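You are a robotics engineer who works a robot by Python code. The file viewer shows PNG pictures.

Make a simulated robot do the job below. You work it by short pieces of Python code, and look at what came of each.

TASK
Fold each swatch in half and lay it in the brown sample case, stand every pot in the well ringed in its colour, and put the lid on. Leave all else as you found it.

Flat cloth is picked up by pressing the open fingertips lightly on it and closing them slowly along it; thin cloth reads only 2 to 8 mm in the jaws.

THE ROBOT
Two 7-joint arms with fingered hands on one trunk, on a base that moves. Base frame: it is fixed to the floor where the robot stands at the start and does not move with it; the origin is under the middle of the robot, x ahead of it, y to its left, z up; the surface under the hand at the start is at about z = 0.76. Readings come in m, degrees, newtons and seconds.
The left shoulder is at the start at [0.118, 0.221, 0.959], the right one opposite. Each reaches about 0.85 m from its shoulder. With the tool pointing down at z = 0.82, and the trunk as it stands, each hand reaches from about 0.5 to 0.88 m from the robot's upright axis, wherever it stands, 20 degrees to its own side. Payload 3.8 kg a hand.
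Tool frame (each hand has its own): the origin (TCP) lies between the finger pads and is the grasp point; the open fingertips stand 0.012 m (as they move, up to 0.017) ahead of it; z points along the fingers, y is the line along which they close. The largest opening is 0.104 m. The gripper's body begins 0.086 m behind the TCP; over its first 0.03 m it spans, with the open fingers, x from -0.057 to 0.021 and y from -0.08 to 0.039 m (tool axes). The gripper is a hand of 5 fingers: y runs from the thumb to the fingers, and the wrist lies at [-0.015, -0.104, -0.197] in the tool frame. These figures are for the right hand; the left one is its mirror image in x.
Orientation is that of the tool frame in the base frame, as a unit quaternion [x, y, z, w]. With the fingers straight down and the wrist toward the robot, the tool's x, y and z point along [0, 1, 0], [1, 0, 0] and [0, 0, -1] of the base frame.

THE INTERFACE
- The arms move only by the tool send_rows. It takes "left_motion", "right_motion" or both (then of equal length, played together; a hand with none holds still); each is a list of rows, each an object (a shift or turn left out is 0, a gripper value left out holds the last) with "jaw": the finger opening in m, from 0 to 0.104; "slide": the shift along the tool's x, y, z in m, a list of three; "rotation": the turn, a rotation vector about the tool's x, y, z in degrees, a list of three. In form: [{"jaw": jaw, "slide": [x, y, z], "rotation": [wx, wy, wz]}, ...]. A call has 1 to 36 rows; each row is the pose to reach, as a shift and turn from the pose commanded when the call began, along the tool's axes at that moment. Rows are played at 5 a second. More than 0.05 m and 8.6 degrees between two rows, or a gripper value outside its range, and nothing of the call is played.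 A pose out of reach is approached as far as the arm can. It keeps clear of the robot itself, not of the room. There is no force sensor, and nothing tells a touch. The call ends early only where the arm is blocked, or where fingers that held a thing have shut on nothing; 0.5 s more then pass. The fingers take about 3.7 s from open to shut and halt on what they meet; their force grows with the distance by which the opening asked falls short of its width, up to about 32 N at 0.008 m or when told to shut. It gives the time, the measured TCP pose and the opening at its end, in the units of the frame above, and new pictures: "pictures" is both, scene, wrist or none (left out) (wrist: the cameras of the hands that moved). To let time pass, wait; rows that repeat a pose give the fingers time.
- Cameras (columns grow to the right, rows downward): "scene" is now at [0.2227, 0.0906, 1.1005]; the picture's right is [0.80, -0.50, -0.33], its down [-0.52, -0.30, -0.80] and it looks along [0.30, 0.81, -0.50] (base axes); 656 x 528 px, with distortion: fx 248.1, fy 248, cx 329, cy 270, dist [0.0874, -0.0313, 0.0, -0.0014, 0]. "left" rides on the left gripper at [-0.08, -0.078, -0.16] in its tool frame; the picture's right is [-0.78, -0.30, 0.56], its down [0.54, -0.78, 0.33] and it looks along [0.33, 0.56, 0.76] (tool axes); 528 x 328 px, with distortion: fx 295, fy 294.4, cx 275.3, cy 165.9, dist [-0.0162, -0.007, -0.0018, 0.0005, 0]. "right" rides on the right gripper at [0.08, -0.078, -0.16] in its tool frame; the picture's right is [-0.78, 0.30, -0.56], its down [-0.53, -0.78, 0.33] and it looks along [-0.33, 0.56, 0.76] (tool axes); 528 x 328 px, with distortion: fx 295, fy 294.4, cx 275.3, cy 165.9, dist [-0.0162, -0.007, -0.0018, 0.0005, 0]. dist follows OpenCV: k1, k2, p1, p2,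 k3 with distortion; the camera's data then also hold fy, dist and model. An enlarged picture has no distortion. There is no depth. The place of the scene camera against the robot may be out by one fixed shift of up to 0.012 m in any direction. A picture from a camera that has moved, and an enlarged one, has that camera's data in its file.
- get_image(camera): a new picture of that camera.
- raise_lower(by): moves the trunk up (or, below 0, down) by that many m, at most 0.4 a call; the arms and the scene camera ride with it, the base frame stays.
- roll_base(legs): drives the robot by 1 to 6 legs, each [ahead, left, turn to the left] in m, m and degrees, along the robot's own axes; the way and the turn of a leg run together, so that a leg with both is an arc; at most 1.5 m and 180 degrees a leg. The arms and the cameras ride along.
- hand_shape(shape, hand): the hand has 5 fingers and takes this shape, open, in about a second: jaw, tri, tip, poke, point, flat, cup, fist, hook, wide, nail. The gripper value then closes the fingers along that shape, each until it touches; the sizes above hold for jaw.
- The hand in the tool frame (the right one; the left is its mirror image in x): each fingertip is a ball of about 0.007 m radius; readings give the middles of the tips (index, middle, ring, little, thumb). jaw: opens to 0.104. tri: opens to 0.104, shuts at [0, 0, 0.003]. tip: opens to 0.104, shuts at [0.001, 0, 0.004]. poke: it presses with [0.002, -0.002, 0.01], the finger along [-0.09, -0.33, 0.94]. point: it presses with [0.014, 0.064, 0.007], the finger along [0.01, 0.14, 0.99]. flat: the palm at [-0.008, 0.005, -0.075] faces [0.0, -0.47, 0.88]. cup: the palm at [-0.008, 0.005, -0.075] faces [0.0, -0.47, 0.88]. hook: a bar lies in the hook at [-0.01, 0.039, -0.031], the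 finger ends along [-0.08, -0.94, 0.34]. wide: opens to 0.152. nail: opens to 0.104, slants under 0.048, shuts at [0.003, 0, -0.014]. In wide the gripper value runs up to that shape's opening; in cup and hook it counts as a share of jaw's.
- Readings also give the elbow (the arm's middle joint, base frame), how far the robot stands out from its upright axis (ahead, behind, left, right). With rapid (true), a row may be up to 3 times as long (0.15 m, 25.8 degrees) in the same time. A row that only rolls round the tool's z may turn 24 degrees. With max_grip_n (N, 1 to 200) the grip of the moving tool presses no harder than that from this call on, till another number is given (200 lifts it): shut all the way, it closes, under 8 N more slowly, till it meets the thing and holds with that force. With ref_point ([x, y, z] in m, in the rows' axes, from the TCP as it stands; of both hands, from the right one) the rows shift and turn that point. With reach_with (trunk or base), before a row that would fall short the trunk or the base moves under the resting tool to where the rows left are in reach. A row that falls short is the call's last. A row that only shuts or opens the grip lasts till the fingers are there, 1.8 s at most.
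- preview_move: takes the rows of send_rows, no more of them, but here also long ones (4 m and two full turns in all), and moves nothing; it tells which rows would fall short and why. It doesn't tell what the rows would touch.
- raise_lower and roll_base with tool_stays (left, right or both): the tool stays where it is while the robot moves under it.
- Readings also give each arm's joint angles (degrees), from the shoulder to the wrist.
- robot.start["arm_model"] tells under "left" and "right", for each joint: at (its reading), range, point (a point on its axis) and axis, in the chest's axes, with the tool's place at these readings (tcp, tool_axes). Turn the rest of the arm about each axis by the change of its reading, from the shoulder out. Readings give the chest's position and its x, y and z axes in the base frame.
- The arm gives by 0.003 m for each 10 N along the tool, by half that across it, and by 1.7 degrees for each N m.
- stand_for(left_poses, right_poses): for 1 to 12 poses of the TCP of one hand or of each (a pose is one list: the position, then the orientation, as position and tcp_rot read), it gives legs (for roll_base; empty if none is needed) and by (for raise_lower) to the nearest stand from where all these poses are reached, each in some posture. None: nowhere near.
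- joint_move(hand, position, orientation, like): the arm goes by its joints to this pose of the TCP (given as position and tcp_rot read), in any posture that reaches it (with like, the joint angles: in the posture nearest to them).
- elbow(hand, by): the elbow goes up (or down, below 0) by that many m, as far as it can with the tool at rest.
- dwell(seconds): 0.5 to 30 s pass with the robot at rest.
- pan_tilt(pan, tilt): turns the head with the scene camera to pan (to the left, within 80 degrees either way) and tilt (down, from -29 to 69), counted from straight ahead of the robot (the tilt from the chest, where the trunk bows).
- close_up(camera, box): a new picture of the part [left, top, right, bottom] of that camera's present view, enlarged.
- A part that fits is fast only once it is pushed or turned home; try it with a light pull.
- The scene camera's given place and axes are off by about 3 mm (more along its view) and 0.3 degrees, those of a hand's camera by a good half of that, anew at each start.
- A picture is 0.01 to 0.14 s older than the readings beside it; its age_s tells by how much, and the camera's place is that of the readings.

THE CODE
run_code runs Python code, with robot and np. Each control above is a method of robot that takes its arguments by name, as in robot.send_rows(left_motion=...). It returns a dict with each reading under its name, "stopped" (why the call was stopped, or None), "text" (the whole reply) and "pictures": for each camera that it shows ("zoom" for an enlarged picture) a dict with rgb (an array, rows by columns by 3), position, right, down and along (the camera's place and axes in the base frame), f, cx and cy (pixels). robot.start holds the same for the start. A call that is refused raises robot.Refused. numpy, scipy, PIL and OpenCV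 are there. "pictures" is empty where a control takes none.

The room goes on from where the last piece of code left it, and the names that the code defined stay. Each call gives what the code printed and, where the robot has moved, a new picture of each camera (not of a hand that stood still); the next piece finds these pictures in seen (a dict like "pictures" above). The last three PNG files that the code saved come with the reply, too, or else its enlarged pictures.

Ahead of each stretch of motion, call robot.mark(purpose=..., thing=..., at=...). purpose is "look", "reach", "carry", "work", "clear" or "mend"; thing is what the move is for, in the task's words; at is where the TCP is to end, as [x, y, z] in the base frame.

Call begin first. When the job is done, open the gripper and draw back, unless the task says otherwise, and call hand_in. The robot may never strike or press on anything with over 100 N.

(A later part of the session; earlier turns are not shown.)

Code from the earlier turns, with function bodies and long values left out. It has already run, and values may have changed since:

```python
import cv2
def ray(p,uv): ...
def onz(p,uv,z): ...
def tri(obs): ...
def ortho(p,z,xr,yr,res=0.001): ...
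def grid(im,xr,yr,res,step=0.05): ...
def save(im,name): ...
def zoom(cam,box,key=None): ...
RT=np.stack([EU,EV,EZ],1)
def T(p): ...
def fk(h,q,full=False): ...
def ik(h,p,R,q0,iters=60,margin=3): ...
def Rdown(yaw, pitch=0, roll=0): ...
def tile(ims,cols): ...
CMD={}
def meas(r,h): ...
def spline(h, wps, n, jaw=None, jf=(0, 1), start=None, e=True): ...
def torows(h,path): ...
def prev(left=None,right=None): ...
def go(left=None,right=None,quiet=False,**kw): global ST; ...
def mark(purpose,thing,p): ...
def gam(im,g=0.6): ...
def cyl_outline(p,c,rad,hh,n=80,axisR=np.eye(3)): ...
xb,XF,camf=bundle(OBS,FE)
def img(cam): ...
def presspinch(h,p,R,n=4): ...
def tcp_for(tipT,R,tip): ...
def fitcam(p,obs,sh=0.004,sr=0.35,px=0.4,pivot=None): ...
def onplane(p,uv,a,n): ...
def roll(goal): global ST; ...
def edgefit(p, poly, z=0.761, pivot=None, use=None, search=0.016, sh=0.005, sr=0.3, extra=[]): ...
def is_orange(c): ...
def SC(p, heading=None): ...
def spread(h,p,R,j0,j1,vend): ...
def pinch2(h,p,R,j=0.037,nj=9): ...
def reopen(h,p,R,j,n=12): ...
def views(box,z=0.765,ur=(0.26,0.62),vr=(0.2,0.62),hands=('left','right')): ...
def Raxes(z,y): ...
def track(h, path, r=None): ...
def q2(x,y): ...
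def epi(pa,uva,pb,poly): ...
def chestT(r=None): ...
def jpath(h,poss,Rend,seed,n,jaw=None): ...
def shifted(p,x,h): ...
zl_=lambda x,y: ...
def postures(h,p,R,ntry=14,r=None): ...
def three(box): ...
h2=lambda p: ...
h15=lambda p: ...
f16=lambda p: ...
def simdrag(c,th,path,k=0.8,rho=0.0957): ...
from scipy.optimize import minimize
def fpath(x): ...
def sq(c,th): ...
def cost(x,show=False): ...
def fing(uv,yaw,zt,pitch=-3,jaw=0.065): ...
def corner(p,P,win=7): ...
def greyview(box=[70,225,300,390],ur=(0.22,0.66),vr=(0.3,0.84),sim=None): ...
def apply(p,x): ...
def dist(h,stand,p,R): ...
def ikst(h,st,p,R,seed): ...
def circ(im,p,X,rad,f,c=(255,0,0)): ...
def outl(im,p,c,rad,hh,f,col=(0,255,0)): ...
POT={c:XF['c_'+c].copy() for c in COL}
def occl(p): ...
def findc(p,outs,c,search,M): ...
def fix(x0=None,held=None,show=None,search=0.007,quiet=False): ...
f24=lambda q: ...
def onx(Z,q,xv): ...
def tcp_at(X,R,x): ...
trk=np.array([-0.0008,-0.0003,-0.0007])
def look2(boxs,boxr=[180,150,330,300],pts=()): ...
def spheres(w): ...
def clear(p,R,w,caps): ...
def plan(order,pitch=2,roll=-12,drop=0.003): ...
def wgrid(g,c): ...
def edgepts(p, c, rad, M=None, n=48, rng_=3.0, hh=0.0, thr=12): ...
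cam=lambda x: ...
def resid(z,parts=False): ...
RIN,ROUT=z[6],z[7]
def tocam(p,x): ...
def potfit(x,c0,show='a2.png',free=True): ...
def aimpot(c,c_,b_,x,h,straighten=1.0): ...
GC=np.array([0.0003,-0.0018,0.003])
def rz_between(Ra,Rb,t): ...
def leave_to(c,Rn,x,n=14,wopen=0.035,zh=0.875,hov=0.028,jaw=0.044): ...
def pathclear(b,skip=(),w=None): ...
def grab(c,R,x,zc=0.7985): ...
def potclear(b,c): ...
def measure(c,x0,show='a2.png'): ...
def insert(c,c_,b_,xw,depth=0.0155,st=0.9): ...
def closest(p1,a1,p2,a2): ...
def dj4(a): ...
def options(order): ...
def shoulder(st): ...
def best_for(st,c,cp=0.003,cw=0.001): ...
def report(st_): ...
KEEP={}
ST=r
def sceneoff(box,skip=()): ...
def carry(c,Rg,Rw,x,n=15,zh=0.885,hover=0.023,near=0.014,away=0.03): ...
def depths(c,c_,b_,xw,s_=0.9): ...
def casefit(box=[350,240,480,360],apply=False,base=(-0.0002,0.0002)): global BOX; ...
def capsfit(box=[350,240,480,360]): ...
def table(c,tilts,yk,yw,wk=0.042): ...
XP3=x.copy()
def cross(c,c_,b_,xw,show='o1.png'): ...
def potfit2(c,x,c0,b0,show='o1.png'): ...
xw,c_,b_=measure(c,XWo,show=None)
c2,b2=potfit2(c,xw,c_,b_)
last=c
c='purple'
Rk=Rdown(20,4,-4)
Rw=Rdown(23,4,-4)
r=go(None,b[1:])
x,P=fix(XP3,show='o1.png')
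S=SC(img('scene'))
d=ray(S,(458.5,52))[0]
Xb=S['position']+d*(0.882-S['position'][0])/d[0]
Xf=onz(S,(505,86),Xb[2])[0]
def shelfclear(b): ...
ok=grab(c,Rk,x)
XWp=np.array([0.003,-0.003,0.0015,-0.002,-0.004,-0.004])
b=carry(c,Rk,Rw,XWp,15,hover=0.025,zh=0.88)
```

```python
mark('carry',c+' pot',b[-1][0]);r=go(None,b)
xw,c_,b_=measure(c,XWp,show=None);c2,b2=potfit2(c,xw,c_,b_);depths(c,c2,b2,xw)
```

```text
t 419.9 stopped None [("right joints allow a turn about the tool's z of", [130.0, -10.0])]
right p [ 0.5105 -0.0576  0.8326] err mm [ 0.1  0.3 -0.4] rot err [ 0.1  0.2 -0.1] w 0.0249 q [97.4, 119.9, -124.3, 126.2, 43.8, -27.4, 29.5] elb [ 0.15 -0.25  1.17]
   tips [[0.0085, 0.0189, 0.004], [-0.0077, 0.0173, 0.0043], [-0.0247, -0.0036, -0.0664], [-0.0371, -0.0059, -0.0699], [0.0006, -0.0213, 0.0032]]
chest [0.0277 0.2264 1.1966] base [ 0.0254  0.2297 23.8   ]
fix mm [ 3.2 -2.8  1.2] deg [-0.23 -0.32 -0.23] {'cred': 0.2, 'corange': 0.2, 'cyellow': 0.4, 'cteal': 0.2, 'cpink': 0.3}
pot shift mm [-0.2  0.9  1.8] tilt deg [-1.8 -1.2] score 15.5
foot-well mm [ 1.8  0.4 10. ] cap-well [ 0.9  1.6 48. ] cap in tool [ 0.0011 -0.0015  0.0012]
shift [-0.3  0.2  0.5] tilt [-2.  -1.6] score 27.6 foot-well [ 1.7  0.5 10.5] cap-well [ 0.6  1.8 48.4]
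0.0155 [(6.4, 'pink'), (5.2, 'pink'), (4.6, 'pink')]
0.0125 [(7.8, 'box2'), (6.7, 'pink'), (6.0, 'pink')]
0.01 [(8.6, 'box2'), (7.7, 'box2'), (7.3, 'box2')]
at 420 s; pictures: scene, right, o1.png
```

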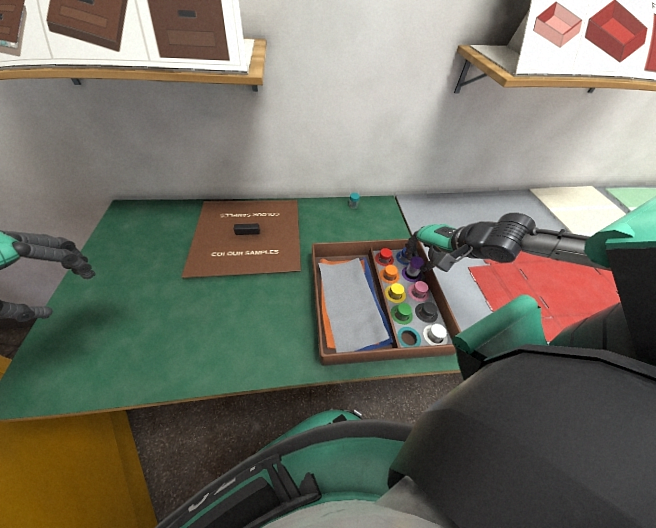

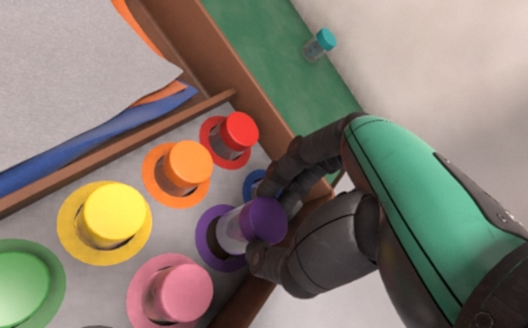

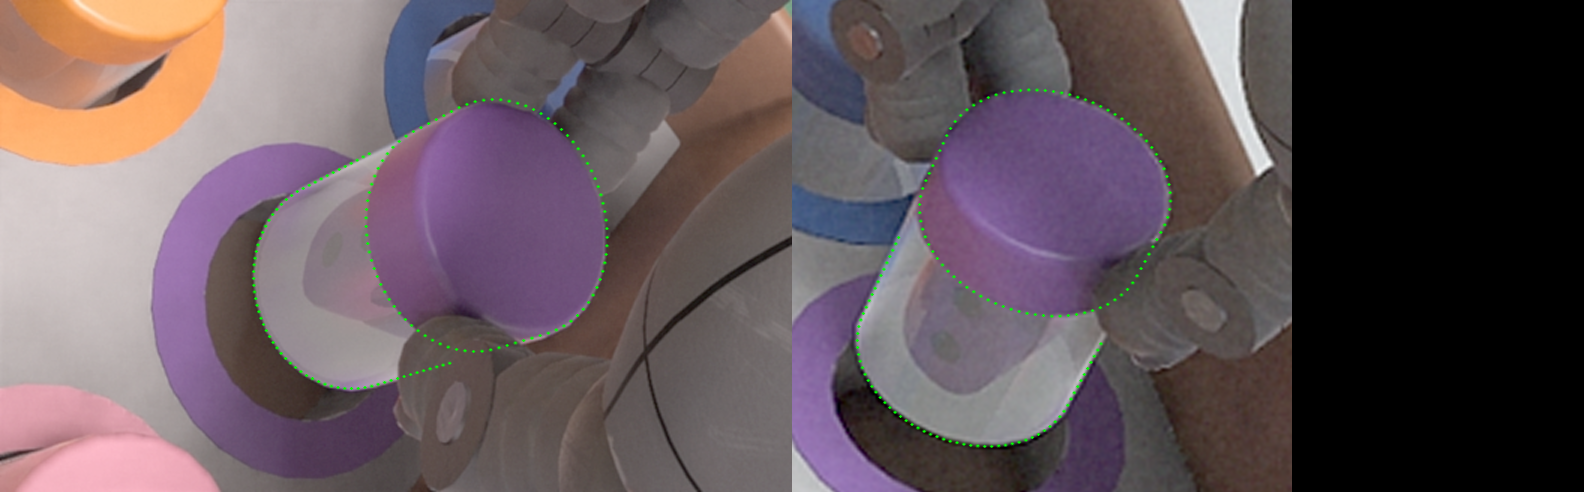

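```python
xw2=insert(c,c2,b2,xw,depth=0.0148,st=0.9)
POT[c]=np.r_[XF['w_'+c][:2],0.8045];last=c
c='teal';table(c,[(3,0),(3,-4),(6,0),(6,-3),(6,-6),(8,-3)],list(range(0,41,10)),list(range(45,121,5)))
st3=(0.0254,0.2297,23.8,1.196)
for pit,rol in ((6,-3),(4,-6)):
  for yw in (65,75,85,95):
    for h in (0.0,0.08):
        Rw_=Rdown(yw,pit,rol);o=ikst('right',st3,np.r_[XF['w_teal'][:2],0.807+h]-Rw_@GC,Rw_,[90,130,-125,134,110,-30,-85]);print(pit,rol,yw,h,o)
```

```text
clear mm [19, 16, 13, (9, 'pink'), (4, 'pink')]
open (np.float64(0.004622356649058345), 'pink')
stopped None err [ 0.2 -0.5 -0.5] 0.0249 [[0.0085, 0.0189, 0.004], [-0.0077, 0.0173, 0.0043], [0.0006, -0.0213, 0.0032]] q [98.0, 117.3, -128.6, 122.1, 42.9, -22.9, 31.3]
fix mm [ 3.4 -2.9  1.3] deg [-0.31 -0.38 -0.22] {'cred': 0.2, 'corange': 0.1, 'cyellow': 0.2, 'cteal': 0.2, 'cpink': 0.2}
pot shift mm [ 2.1  0.5 -0.6] tilt deg [-1.4 -5.8] score 9.5
cap-well [ 2.6 -1.1 20.2]
teal [0, 10, 20, 30, 40] [45, 50, 55, 60, 65, 70, 75, 80, 85, 90, 95, 100, 105, 110, 115, 120]
   (3, 0)    3   2   2   1  -3  |   -2   0   2   4   3   3   3   3   4   4   4   3   3   3   3   1
  (3, -4)    3   2   3   3  -1  |   -3  -1   1   3   3   3   3   3   3   4   4   4   4   4   2   0
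   (6, 0)    5   4   4   3  -1  |   -4  -2   0   3   5   5   5   4   3   3   3   4   4   4   4   2
  (6, -3)    5   4   5   5   1  |   -4  -3   0   2   4   4   4   4   4   3   3   4   5   5   3   1
  (6, -6)    5   5   5   6   2  |   -5  -3  -1   1   4   4   4   4   4   3   3   4   4   4   2   1
  (8, -3)    6   6   6   6   2  |   -6  -4  -1   1   4   5   5   3   3   2   2   3   4   5   3   2
6 -3 65 0.0 (array([  86.,  134., -131.,  136.,  110.,  -22.,  -76.]), 8, array([ 0.07, -0.24,  1.2 ]))
6 -3 65 0.08 None
6 -3 75 0.0 (array([  89.,  132., -130.,  133.,  114.,  -31.,  -85.]), 11, array([ 0.08, -0.24,  1.19]))
6 -3 75 0.08 None
6 -3 85 0.0 (array([  91.,  129., -129.,  130.,  117.,  -39.,  -92.]), 14, array([ 0.09, -0.25,  1.19]))
6 -3 85 0.08 (array([  87.,  138., -112.,  139.,  119.,  -50.,  -85.]), 5, array([ 0.05, -0.24,  1.21]))
6 -3 95 0.0 (array([  93.,  125., -128.,  127.,  118.,  -46.,  -98.]), 17, array([ 0.11, -0.25,  1.18]))
6 -3 95 0.08 (array([  89.,  134., -111.,  136.,  121.,  -57.,  -90.]), 8, array([ 0.08, -0.24,  1.2 ]))
4 -6 65 0.0 (array([  81.,  132., -129.,  138.,  102.,  -16.,  -69.]), 6, array([ 0.08, -0.24,  1.22]))
4 -6 65 0.08 None
4 -6 75 0.0 (array([  86.,  132., -129.,  135.,  108.,  -27.,  -82.]), 9, array([ 0.08, -0.24,  1.2 ]))
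4 -6 75 0.08 None
4 -6 85 0.0 (array([  89.,  130., -128.,  133.,  112.,  -36.,  -90.]), 11, array([ 0.09, -0.25,  1.19]))
4 -6 85 0.08 None
4 -6 95 0.0 (array([  91.,  127., -128.,  130.,  114.,  -43.,  -97.]), 14, array([ 0.11, -0.25,  1.19]))
4 -6 95 0.08 (array([  88.,  136., -111.,  139.,  118.,  -54.,  -91.]), 5, array([ 0.07, -0.24,  1.21]))
at 421 s; pictures: scene, right, a2.png
```

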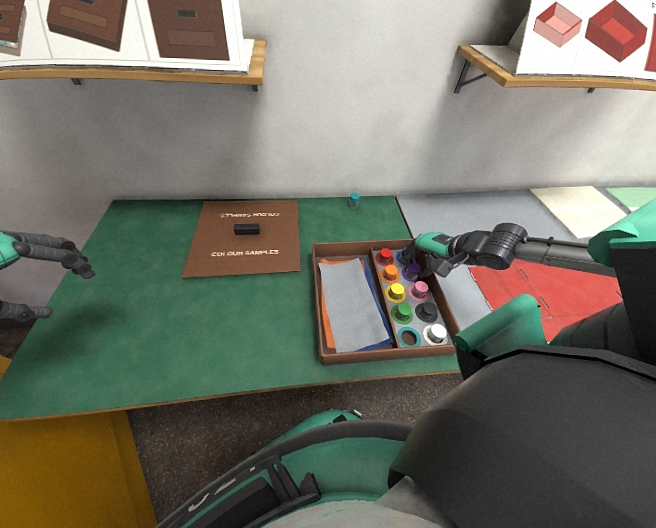

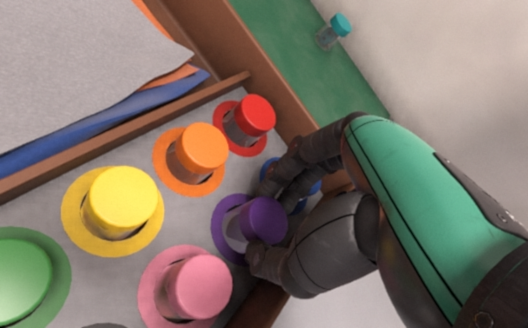

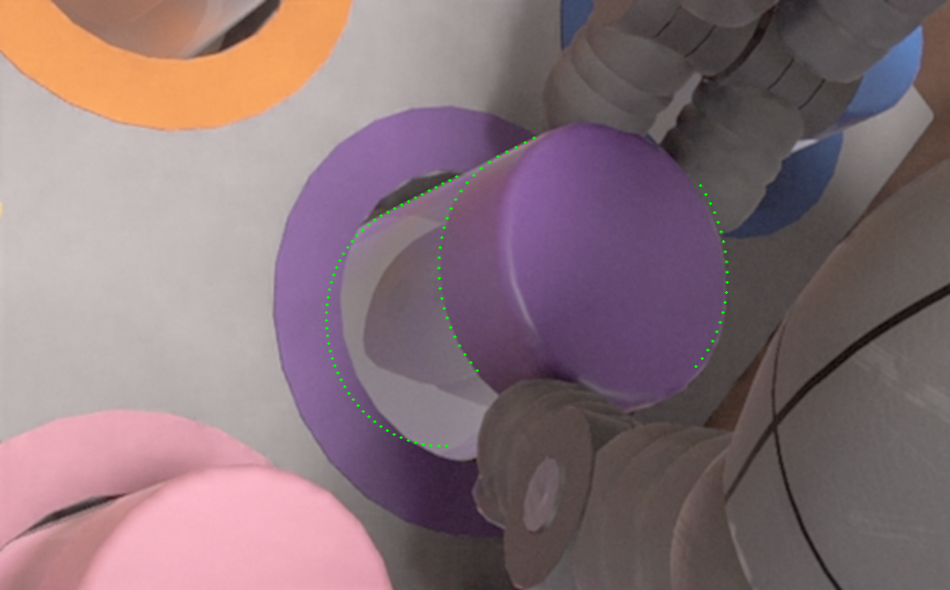

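```python
Rk=Rdown(28,7,-4);Rw=Rdown(90,7,-4)
b=leave_to(c,Rk,XP3,n=15,jaw=0.042);pathclear(b);track('right',b[1:])
pv=robot.preview_move(right_motion=torows('right',b))['text'];print(pv[:30])
if 'every row is in reach' in pv:
    mark('clear',last+' pot',b[0][0]);r=go(None,b[:1],quiet=True);print(r['stopped'],r['right_gripper_width'])
    mark('reach',c+' pot',b[-1][0]);r=go(None,b[1:])
    x,P=fix(XP3,show='o1.png');s=casefit();capsfit()
```

```text
clear mm [(1, 'purple'), (1, 'purple'), (10, 'purple'), 24, 37, 38, 41, 41, 48, 66, 77, 61, 46, 29, 18, (10, 'box5')]
   right 3 [  94.  113. -115.  121.   57.  -29.   25.] elb [ 0.19 -0.25  1.18] wr [ 0.45 -0.1   1.05] 0.0001
   right 7 [  97.   89. -113.  100.   68.  -28.   21.] elb [ 0.3  -0.21  1.18] wr [ 0.57 -0.06  1.06] 0.0002
   right 11 [  92.   65. -111.   67.   96.  -23.   -1.] elb [ 0.39 -0.13  1.17] wr [ 0.68 -0.03  1.05] 0.0001
   right 14 [  81.   53. -102.   47.  112.  -23.  -22.] elb [ 0.42 -0.08  1.14] wr [ 0.71 -0.02  1.01] 0.0001
every row is in reach
right fi
None 0.0353
t 426.3 stopped None [("right joints allow a turn about the tool's z of", [0.0, 0.0])]
right p [0.8272 0.0417 0.8265] err mm [ 0.1  0.1 -0.4] rot err [-0.1  0.1  0. ] w 0.0414 q [80.0, 52.9, -100.5, 46.6, 110.8, -23.8, -21.2] elb [ 0.42 -0.08  1.13]
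   tips [[0.0085, 0.0285, 0.0036], [-0.0085, 0.0267, 0.0039], [-0.0247, -0.0071, -0.0548], [-0.0369, -0.0071, -0.0614], [0.0003, -0.0289, 0.0025]]
chest [0.0277 0.2265 1.1959] base [ 0.0254  0.2297 23.8   ]
fix mm [2.1 0.5 3. ] deg [ 0.22 -0.02 -0.16] {'cteal': 0.0}
case shift mm [-0.1 -0. ] deg -0.01 {'red': 0.2, 'orange': 0.2, 'yellow': 0.3, 'green': 0.2, 'teal': 0.1, 'blue': 0.1, 'purple': 0.2, 'pink': 0.4, 'black': 0.2, 'white': 0.1}
{'red': [1.1, 0.7], 'orange': [-0.1, 0.9], 'yellow': [-0.9, 0.9], 'green': [0.7, -0.5], 'blue': [1.0, -0.9], 'purple': [0.9, -0.7], 'pink': [1.1, 0.2], 'black': [-0.7, 0.9], 'white': [0.8, 1.5]}
at 426 s; pictures: scene, right, o1.png
```

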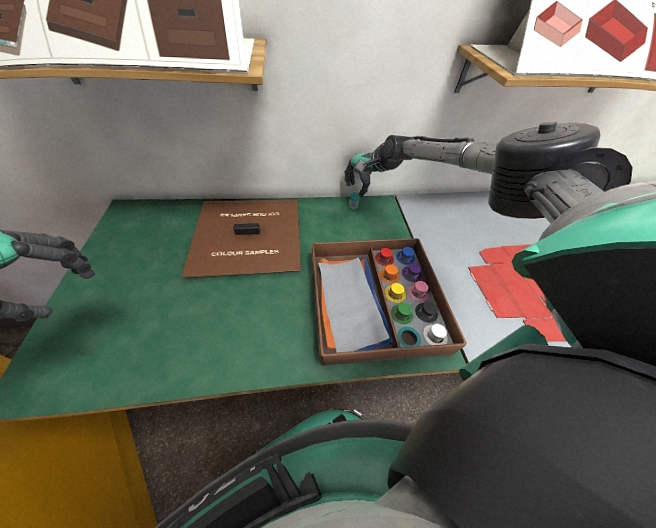

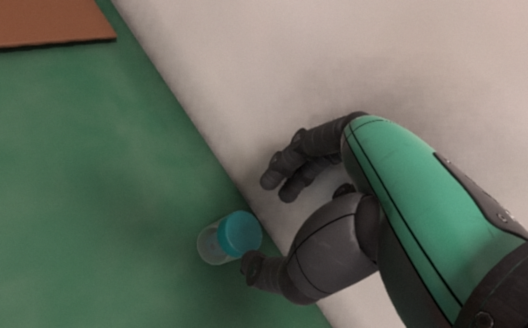

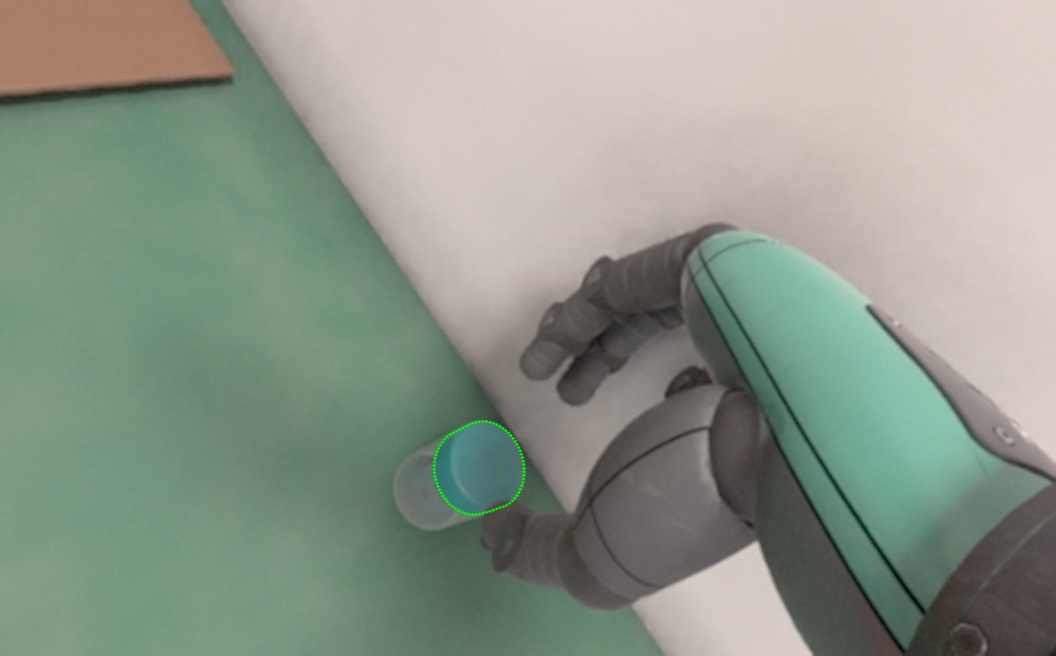

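```python
ok=grab(c,Rk,x);print(ok)
XWt=np.array([0.002,-0.0025,0.0025,-0.002,-0.004,-0.002])
p0=CMD['right'][0];Wt=np.r_[XF['w_teal'][:2],0.8057+0.025];p1=tcp_at(Wt,Rw,XWt)-trk
Ry=lambda y:Rdown(y,7,-4)
wp=[(p0+[0,0,0.032],Rk),(np.r_[p0[:2]+[-0.035,0],0.868],Ry(31)),((0.60,0.02,0.885),Ry(60)),((0.44,0.005,0.878),Ry(84)),(np.r_[p1[:2]+[0.012,0],0.866],Ry(90)),(p1,Rw)]
b=spline('right',wp,19);pathclear(b,skip=(c,));potclear(b,c);track('right',b);prev(None,b)
```

```text
clear mm [(9, 'box5'), (9, 'box5'), (9, 'box5')]
grip None 0.0253 [[0.0089, 0.0187, 0.0038], [-0.0092, 0.0181, 0.0036], [-0.0001, -0.0226, 0.0034]] err [-0.5 -0.3 -0.8]
True
clear mm [(9, 'box5'), (10, 'box5'), 14, 32, 54, 81, 85, 62, 53, 54, 61, 60, 58, 57, 53, 51, 49, 33, 17]
pot clear mm [35, 35, 41, 59, 84, 110, 76, 41, 25, 25, 31, 32, 30, 27, 25, 21, 19, 17, 13]
   right 3 [  89.   66. -106.   68.   99.  -25.  -10.] elb [ 0.39 -0.13  1.17] wr [ 0.68 -0.03  1.05] 0.0001
   right 7 [  89.   90. -103.   97.  110.  -29.  -37.] elb [ 0.3  -0.21  1.18] wr [ 0.58 -0.08  1.07] 0.0002
   right 11 [  89.  111. -107.  118.  124.  -39.  -71.] elb [ 0.2  -0.25  1.19] wr [ 0.47 -0.11  1.07] 0.0
   right 15 [  86.  129. -113.  133.  123.  -46.  -90.] elb [ 0.1  -0.25  1.21] wr [ 0.37 -0.12  1.06] 0.0
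   right 18 [  86.  129. -122.  133.  121.  -42.  -97.] elb [ 0.1  -0.25  1.2 ] wr [ 0.34 -0.13  1.02] 0.0
every row is in reach
right fingertips at the last pose, as now bent (base frame): [[0.32, 0.087, 0.83], [0.338, 0.089, 0.831], [0.355, 0.059, 0.891], [0.366, 0.06, 0.898], [0.337, 0.048, 0.826]]
at 429 s; pictures: scene, right
```

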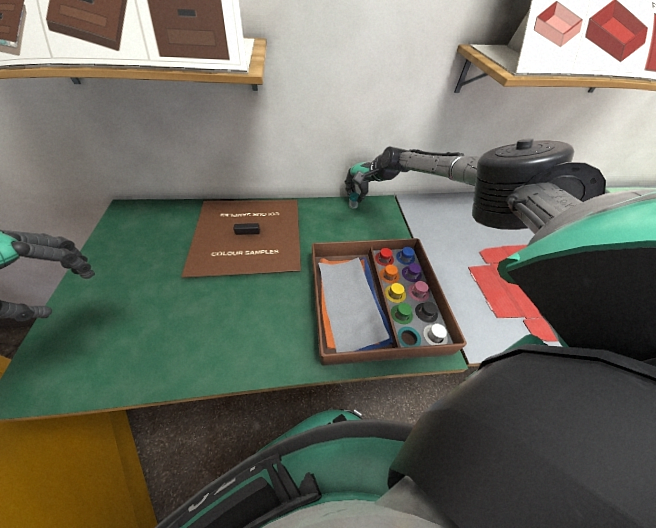

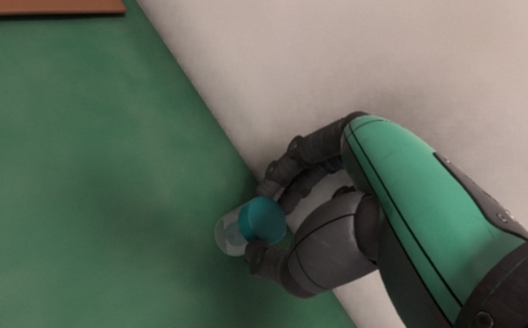

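```python
mark('carry',c+' pot',b[-1][0]);r=go(None,b)
try:
    xw,c_,b_=measure(c,XWt,show=None)
except Exception as e:
    print('measure failed',e);xw=XWt.copy();pR,R_=meas(ST,'right');c_,b_=potfit(xw,pR+xw[:3]+R_@GC,None)
c2,b2=potfit2(c,xw,c_,b_);depths(c,c2,b2,xw)
```

```text
t 433.1 stopped None [("right joints allow a turn about the tool's z of", [40.0, -150.0])]
right p [0.3387 0.0026 0.8314] err mm [-0.3  0.  -0.7] rot err [0.3 0.1 0. ] w 0.0248 q [88.5, 130.6, -124.1, 132.4, 119.5, -43.7, -95.9] elb [ 0.09 -0.25  1.2 ]
   tips [[0.0077, 0.0187, 0.0042], [-0.0091, 0.0171, 0.0034], [-0.0245, -0.0047, -0.0657], [-0.0372, -0.0061, -0.071], [-0.0001, -0.0226, 0.0034]]
chest [0.0281 0.2263 1.1956] base [ 0.0255  0.2297 23.8   ]
fix mm [ 1.5 -3.8  2. ] deg [-0.11 -0.23 -0.12] {'cwhite': 0.0}
pot shift mm [-1.6 -0.6  0.8] tilt deg [ 2.2 -3.6] score 15.4
foot-well mm [ 0.7 -0.1  8.5] cap-well [-1.7 -1.5 46.4] cap in tool [ 0.0019 -0.0023  0.0021]
shift [ 0.8  1.  -1.5] tilt [ 1.5 -3.1] score 23.6 foot-well [1.2 0.5 7. ] cap-well [-0.9 -0.5 44.9]
0.0155 [(5.0, 'white'), (3.1, 'white'), (2.1, 'white')]
0.0125 [(7.4, 'white'), (5.1, 'white'), (4.1, 'white')]
0.01 [(9.0, 'white'), (6.9, 'white'), (6.1, 'white')]
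at 433 s; pictures: scene, right, o1.png
```

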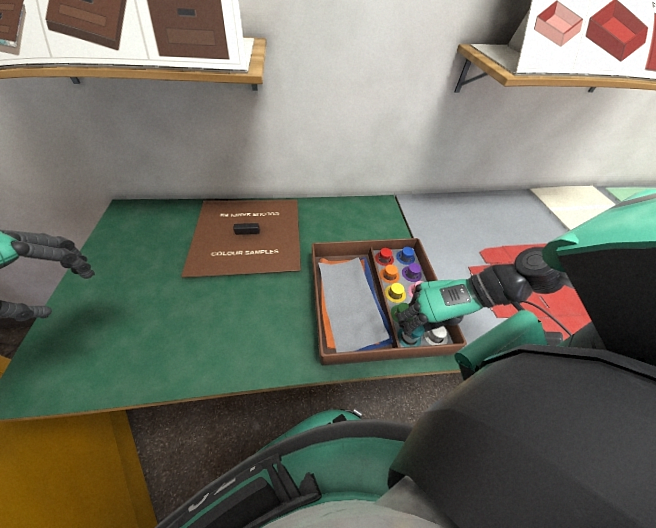

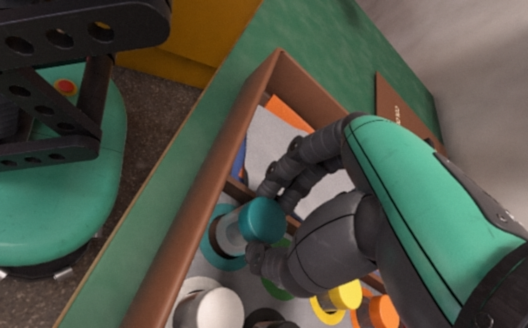

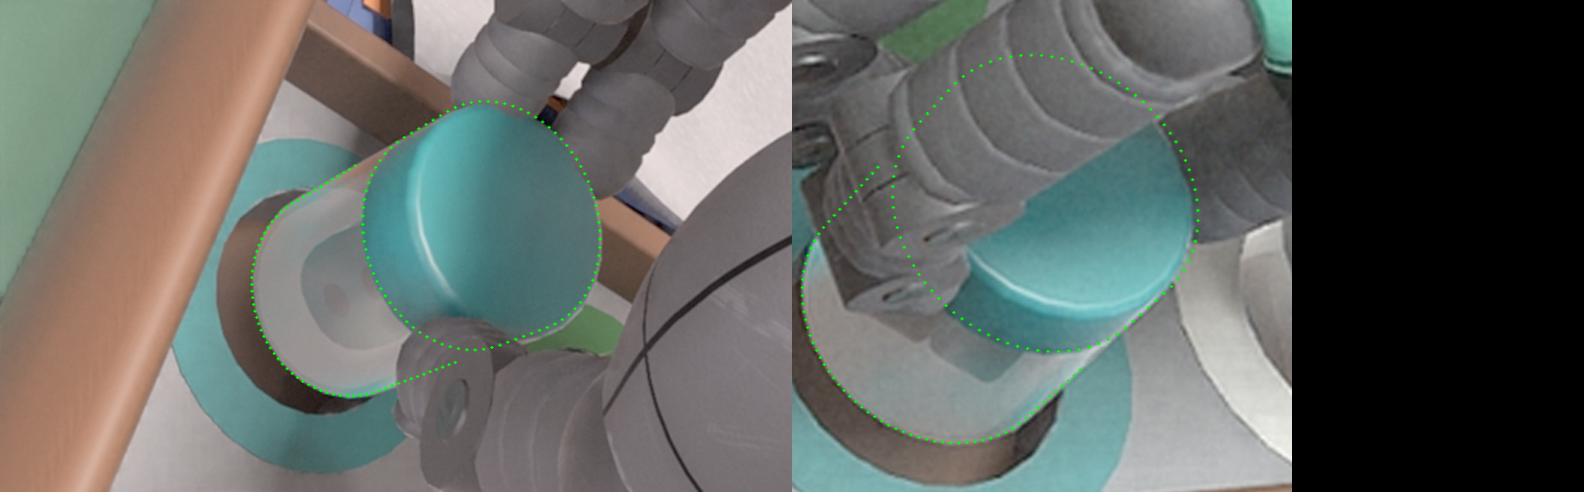

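```python
e=cross(c,c2,b2,xw)
Zz=tocam(zoom('right',[165,160,325,290]),xw);Mz=np.zeros(Zz['rgb'].shape[:2],np.uint8)
f=findc(Zz,[cyl_outline(Zz,XF['w_teal'],RIN,0.0),cyl_outline(Zz,XF['w_teal'],ROUT,0.0)],XF['w_teal'],0.003,Mz);print((onz(Zz,f[0],0.7845)[0]-XF['w_teal'])*1000,f[1])
```

```text
scene ray misses cap by mm [-0.4  0.7 -0.5] score 4.7
[-0.016   0.2853 -0.0167] 5.015812873840332
at 433 s; pictures: o1.png
```

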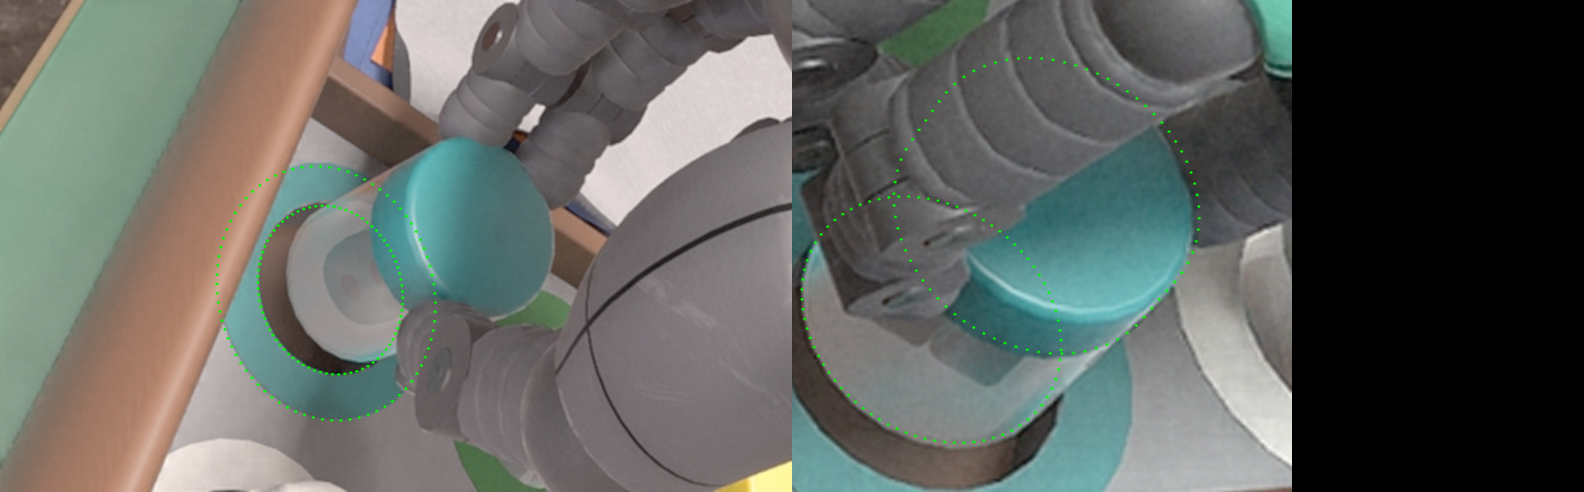

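```python
try: xw2=insert(c,c2,b2,xw,depth=0.0128,st=0.9)
except Exception as e: print('post-check failed',e)
POT[c]=np.r_[XF['w_'+c][:2],0.8045];last=c
KEEP['lid3']=SC(zoom('scene',[175,180,315,290]));KEEP['knob3']=SC(zoom('scene',[192,185,302,273]))
save(gam(KEEP['lid3']['rgb'],0.7),'o1.png')
KEEP['knobL']=zoom('left',[240,70,360,160]);save(gam(KEEP['knobL']['rgb'],0.6),'o2.png')
```

```text
clear mm [17, 16, 15, (11, 'box4'), (7, 'box4')]
open (np.float64(0.003612407318750505), 'white')
stopped None err [-0.1 -0.2 -0.2] 0.0248 [[0.0077, 0.0187, 0.0042], [-0.0091, 0.0171, 0.0034], [-0.0001, -0.0226, 0.0034]] q [88.2, 125.3, -126.1, 129.5, 118.6, -41.6, -93.3]
post-check failed 'NoneType' object is not subscriptable
at 434 s; pictures: scene, right, o1.png, o2.png
```

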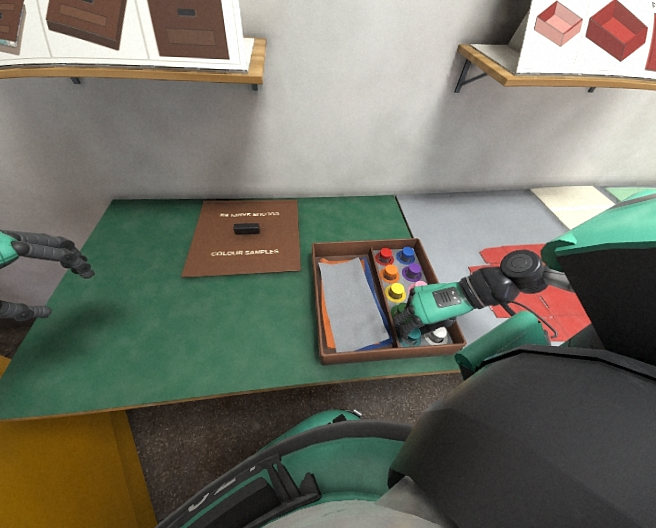

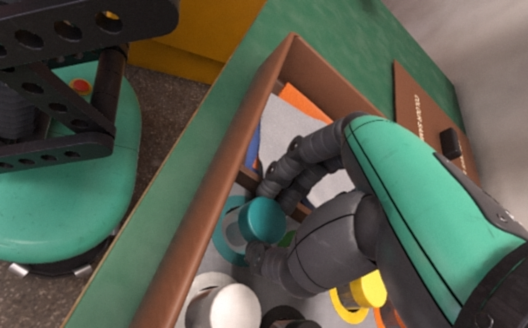

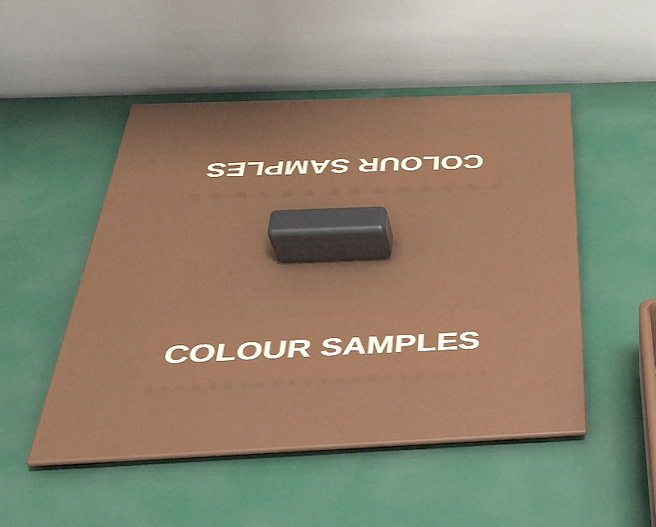

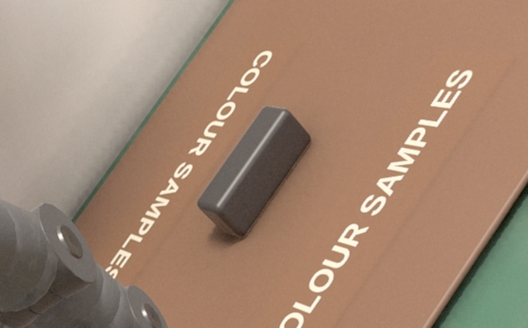

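```python
P3=KEEP['lid3'];ur=(0.54,0.88);vr=(0.21,0.55);res=0.0004
save(grid(gam(ortho(P3,0.771,ur,vr,res),0.7),ur,vr,res,0.02),'o1.png')
Zr=tocam(zoom('right',[375,45,495,195]),xw);KEEP['lidR']=Zr
save(cv2.resize(gam(Zr['rgb'],0.6),None,fx=2,fy=2,interpolation=cv2.INTER_CUBIC),'o2.png')
Zc=SC(zoom('scene',[245,225,355,313]));KEEP['lidc']=Zc
save(cv2.resize(gam(Zc['rgb'],0.6),None,fx=2,fy=2,interpolation=cv2.INTER_CUBIC),'o3.png')
```

```text
at 434 s; pictures: o1.png, o2.png, o3.png
```

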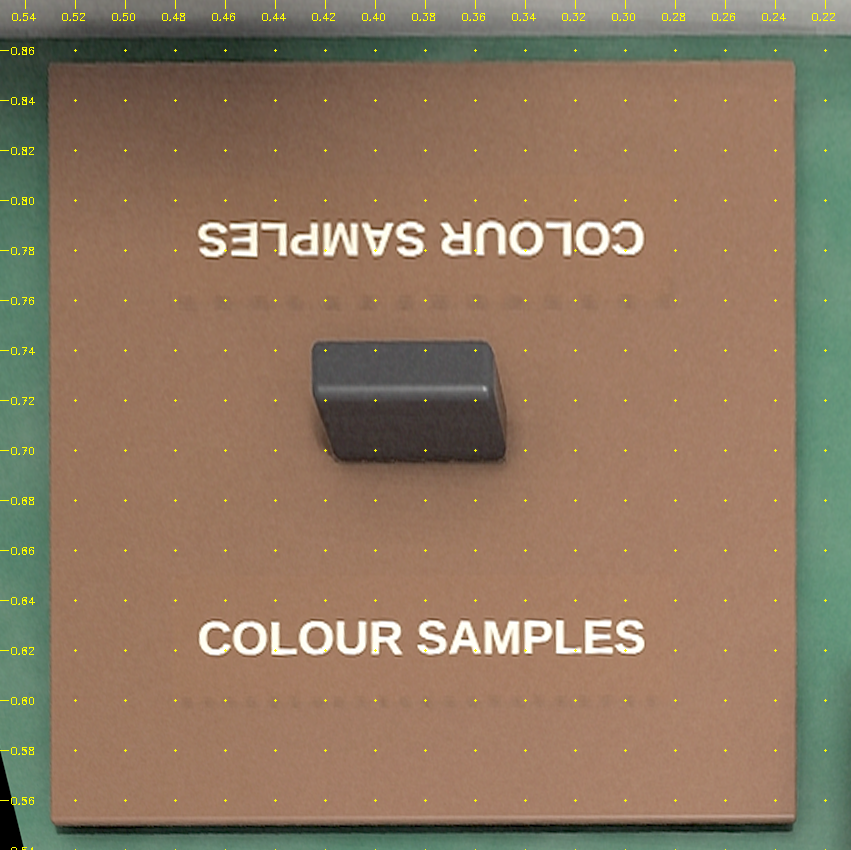

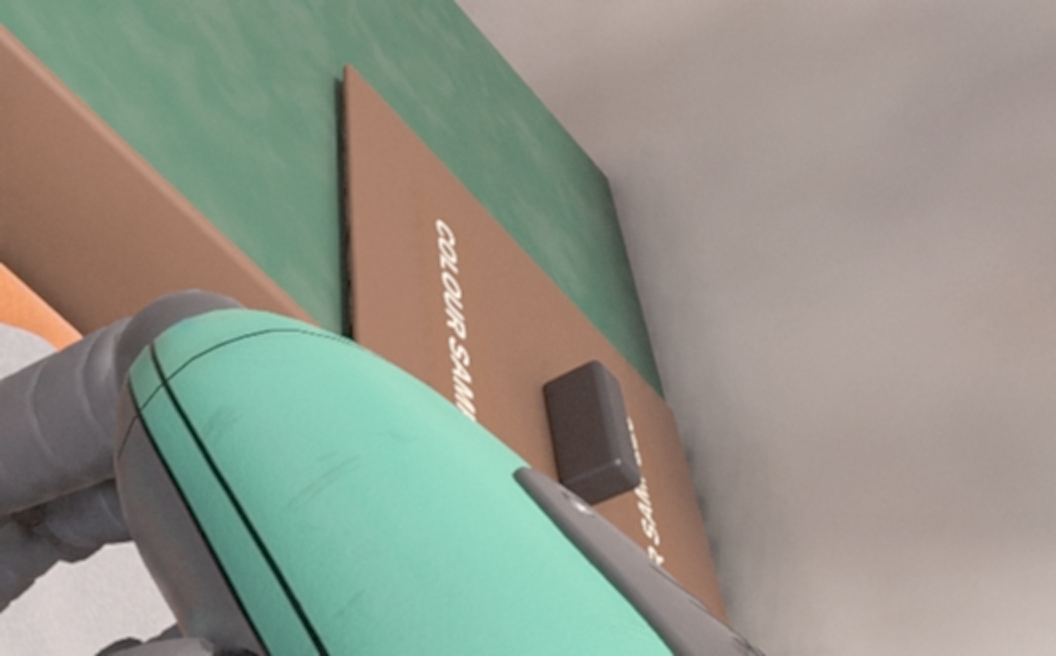

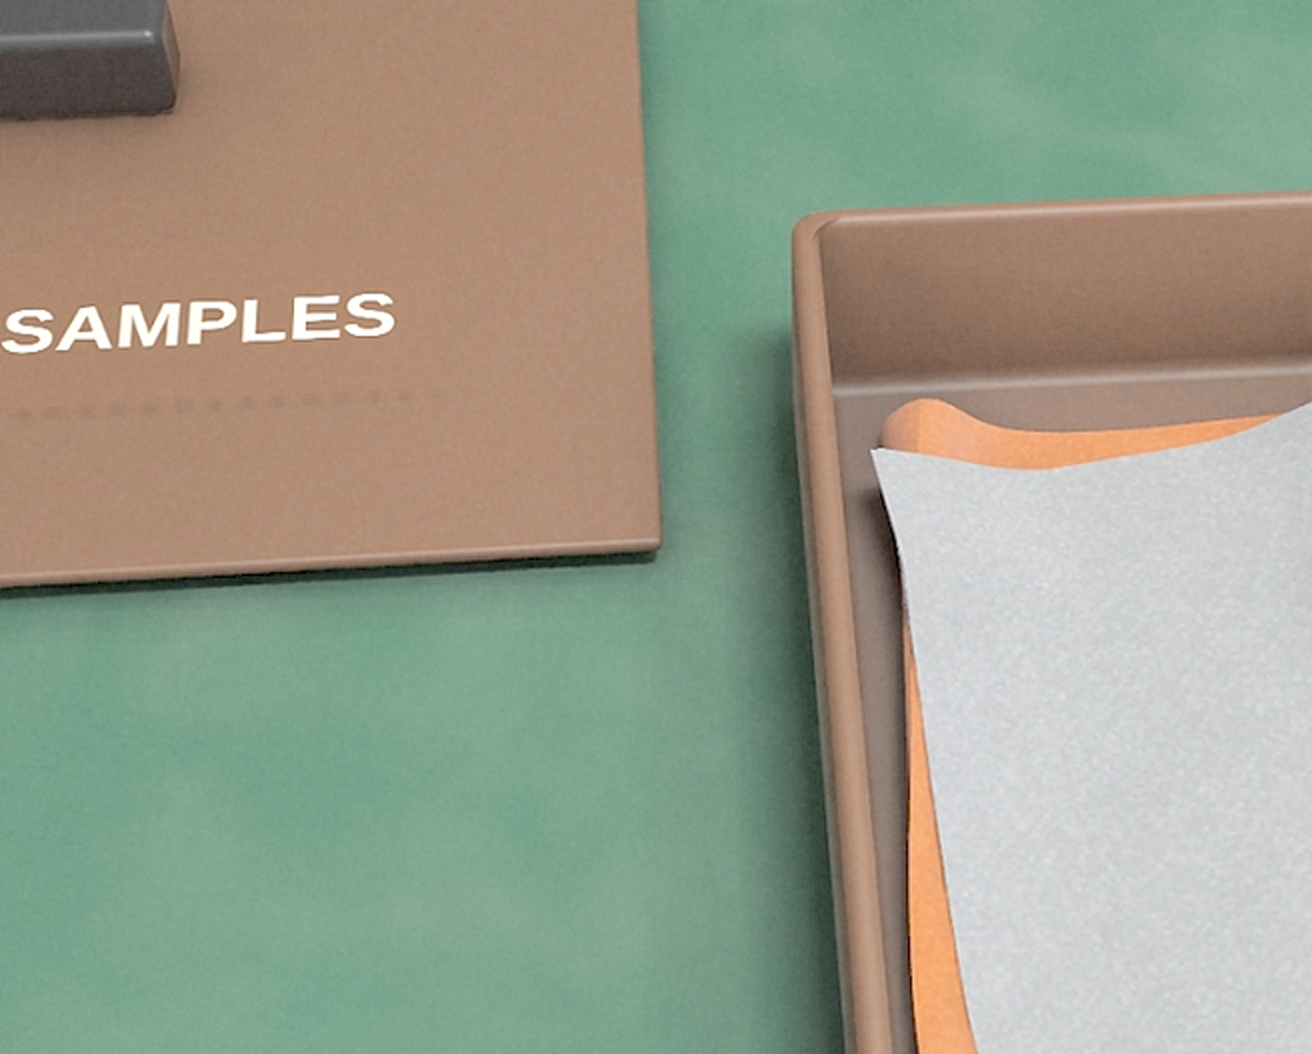

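```python
print('front-left corner',tri([(P3,(27.5,464)),(Zr,(346/2,66/2))]))
print('back-left corner',tri([(P3,(133,104)),(Zr,(671/2,404/2))]))
print('C',tri([(P3,(165,356)),(Zr,(444/2,222/2))]))
KN=np.array([0.7052,0.3817,0.785])
Rl=Rdown(0,0,0)
p0,R0=CMD['right'][:2];first=[[p0,R0,0.034]]
ph=KN+[0,0,0.034]-XP3[:3]-trk
wp=[(p0+[0,0,0.024],R0),(p0+[0.04,0.002,0.055],Rdown(86,6,-3)),((0.52,0.06,0.885),Rdown(62,4,-2)),((0.64,0.24,0.88),Rdown(24,1,0)),(ph+[-0.008,-0.02,0.028],Rdown(3,0,0)),(ph,Rl)]
b=first+spline('right',wp,22,jaw=0.044,jf=(0.2,0.6),start=first[0]);pathclear(b);track('right',b[1:]);prev(None,b)
```

```text
front-left corner (array([0.5536, 0.5295, 0.77  ]), [0.0014, 0.0014])
back-left corner (array([0.8504, 0.528 , 0.7742]), [0.0, 0.0])
C (array([0.6234, 0.4693, 0.7731]), [0.0014, 0.0014])
clear mm [(-4, 'teal'), (-2, 'teal'), 13, 28, 43, 49, 54, 58, 62, 66, 62, 56, 55, 54, 51, 52, 64, 86, 111, 133, 134, 130, 127]
   right 3 [  88.  127. -114.  132.  120.  -45.  -82.] elb [ 0.11 -0.25  1.2 ] wr [ 0.38 -0.12  1.05] 0.0
   right 7 [  84.  107. -103.  124.  105.  -32.  -41.] elb [ 0.22 -0.25  1.2 ] wr [ 0.46 -0.06  1.07] 0.0003
   right 11 [ 83.  82. -97. 116.  59. -38.  31.] elb [ 0.33 -0.19  1.17] wr [0.52 0.06 1.08] 0.0001
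   right 15 [ 83.  51. -94.  96.  46. -57.  65.] elb [ 0.42 -0.07  1.15] wr [0.56 0.22 1.07] 0.0001
   right 19 [ 81.  25. -93.  66.  45. -63.  77.] elb [0.44 0.06 1.12] wr [0.59 0.34 1.04] 0.0001
   right 21 [ 79.  17. -93.  54.  44. -61.  78.] elb [0.43 0.1  1.11] wr [0.6  0.37 1.01] 0.0001
every row is in reach
right fingertips at the last pose, as now bent (base frame): [[0.631, 0.525, 0.812], [0.632, 0.508, 0.813], [0.614, 0.488, 0.882], [0.615, 0.476, 0.887], [0.592, 0.509, 0.813]]
at 434 s; pictures: scene
```

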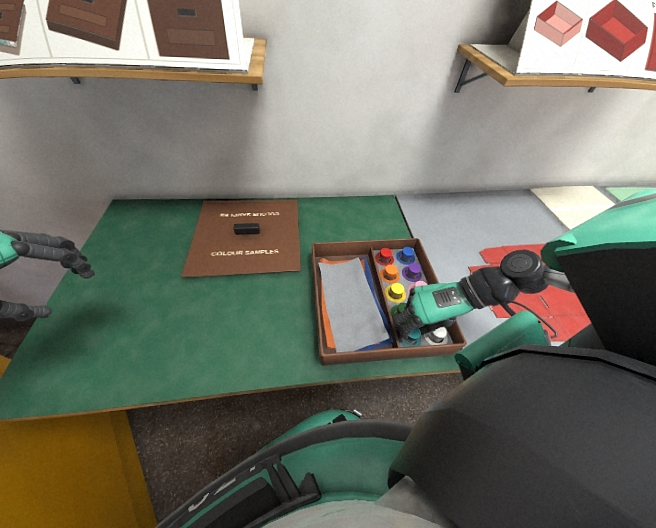

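```python
mark('clear','teal pot',b[0][0]);r=go(None,b[:1],quiet=True);print(r['stopped'],r['right_gripper_width'])
Z=zoom('right',[165,160,325,290]);save(gam(Z['rgb'],0.6),'o2.png')
mark('reach','lid',b[-1][0]);r=go(None,b[1:])
Z=zoom('scene',[300,225,480,375]);save(gam(Z['rgb'],0.7),'o1.png')
```

```text
None 0.0333
t 440.7 stopped None [("right joints allow a turn about the tool's z of", [30.0, -80.0])]
right p [0.7031 0.3826 0.8155] err mm [-0.2  0.8 -0.7] rot err [ 0.1  0.4 -0.2] w 0.0421 q [78.4, 16.7, -92.4, 53.6, 43.8, -61.3, 77.1] elb [0.43 0.1  1.11]
   tips [[0.009, 0.0297, 0.0042], [-0.0087, 0.029, 0.0046], [-0.0248, -0.0069, -0.0555], [-0.0372, -0.0081, -0.0621], [0.0007, -0.0287, 0.0034]]
chest [0.0282 0.2271 1.1951] base [ 0.0254  0.2297 23.8   ]
at 441 s; pictures: scene, right, o2.png, o1.png
```

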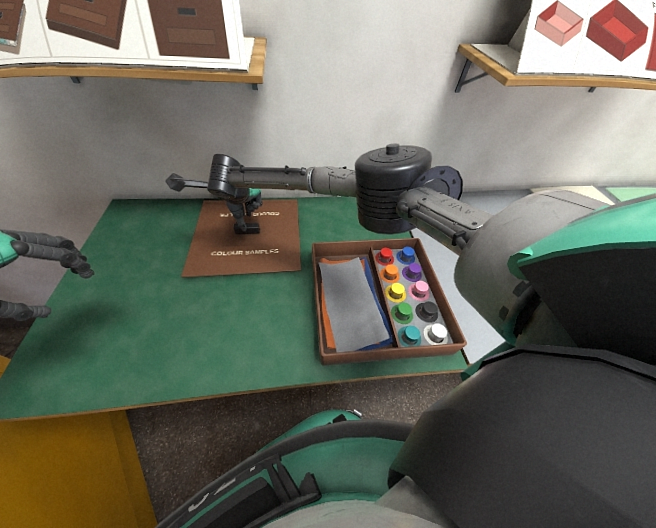

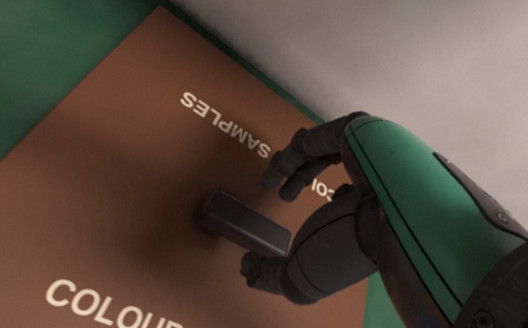

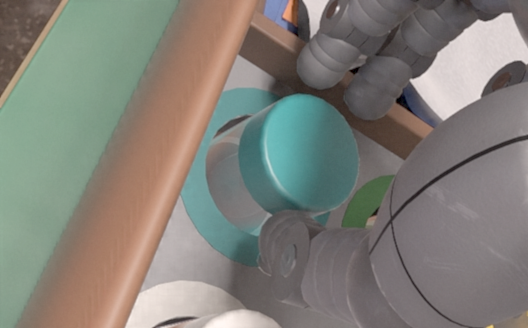

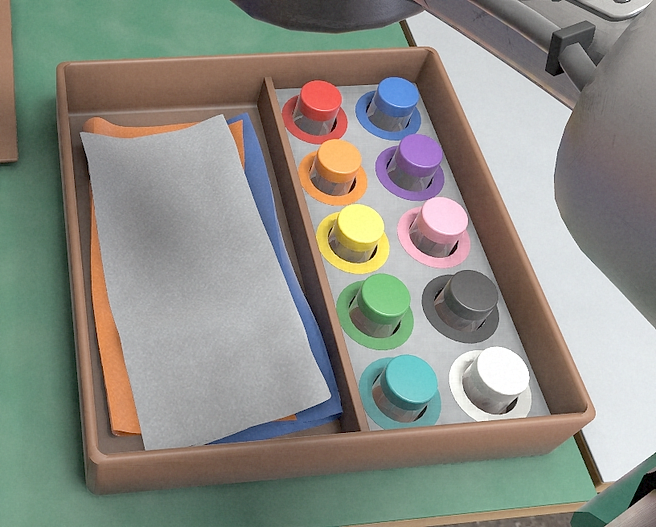

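```python
casefit();capsfit();KEEP['case3']=SC(zoom('scene',[300,225,480,375]))
raw=img('right');ZL=0.7712
def hp(im):
    g=cv2.cvtColor(im,cv2.COLOR_RGB2GRAY).astype(np.float32)+5;g=np.log(g);return cv2.GaussianBlur(g,(0,0),1.2)-cv2.GaussianBlur(g,(0,0),8)
ur=(0.59,0.87);vr=(0.33,0.545);res=0.0006
ref=hp(ortho(P3,ZL,ur,vr,res))
Pm=tocam(raw,XP3);mk=dict(Pm);mk['rgb']=np.repeat(((1-cv2.dilate(occl(Pm),np.ones((9,9),np.uint8)))*255)[...,None],3,2).astype(np.uint8)
Mo=cv2.erode((ortho(mk,ZL,ur,vr,res)[...,0]>250).astype(np.uint8),np.ones((21,21),np.uint8))>0
U,V=np.meshgrid(np.arange(ur[1],ur[0],-res),np.arange(vr[1],vr[0],-res),indexing='ij')
Mo&=~((U>0.67)&(U<0.755)&(V<0.445))&(U<0.858)
def sc(s):
    a=hp(ortho(tocam(raw,np.r_[s[:3]*0.001,np.radians(s[3:]*0.2)]),ZL,ur,vr,res))[Mo];b_=ref[Mo]
    return -np.corrcoef(a,b_)[0,1]+0.004*np.sum((s[3:]-[0.5,-0.5,-1])**2)
s0=np.r_[XP3[:3]*1000,0.5,-0.5,-1];o=minimize(sc,s0,method='Powell',options=dict(xtol=0.05,ftol=1e-4));print(o.x.round(2),o.fun)
xl=np.r_[o.x[:3]*0.001,np.radians(o.x[3:]*0.2)]
A=ortho(tocam(raw,xl),ZL,ur,vr,res);Bm=ortho(P3,ZL,ur,vr,res)
save(cv2.resize(tile([gam(A,0.6),gam(Bm,0.7),np.clip(np.dstack([hp(A),ref,ref])*400+100,0,255).astype(np.uint8)],3),None,fx=1.4,fy=1.4),'o1.png')
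```

```text
case shift mm [0. 0.] deg -0.01 {'red': 0.1, 'orange': 0.1, 'yellow': 0.3, 'green': 0.2, 'teal': 0.0, 'blue': 0.1, 'purple': 0.2, 'pink': 9.3, 'black': 0.2, 'white': 0.2}
{'red': [1.1, 0.1], 'orange': [0.2, 1.4], 'yellow': [-0.8, 0.8], 'green': [1.1, -0.3], 'teal': [0.7, 0.7], 'blue': [1.2, -1.0], 'purple': [1.2, -0.5], 'pink': [1.1, 0.4], 'black': [-0.6, 0.6], 'white': [0.8, 1.5]}
[-0.35 -0.02  3.2   0.5   0.07 -1.58] -0.9159709041927697
at 441 s; pictures: o1.png
```

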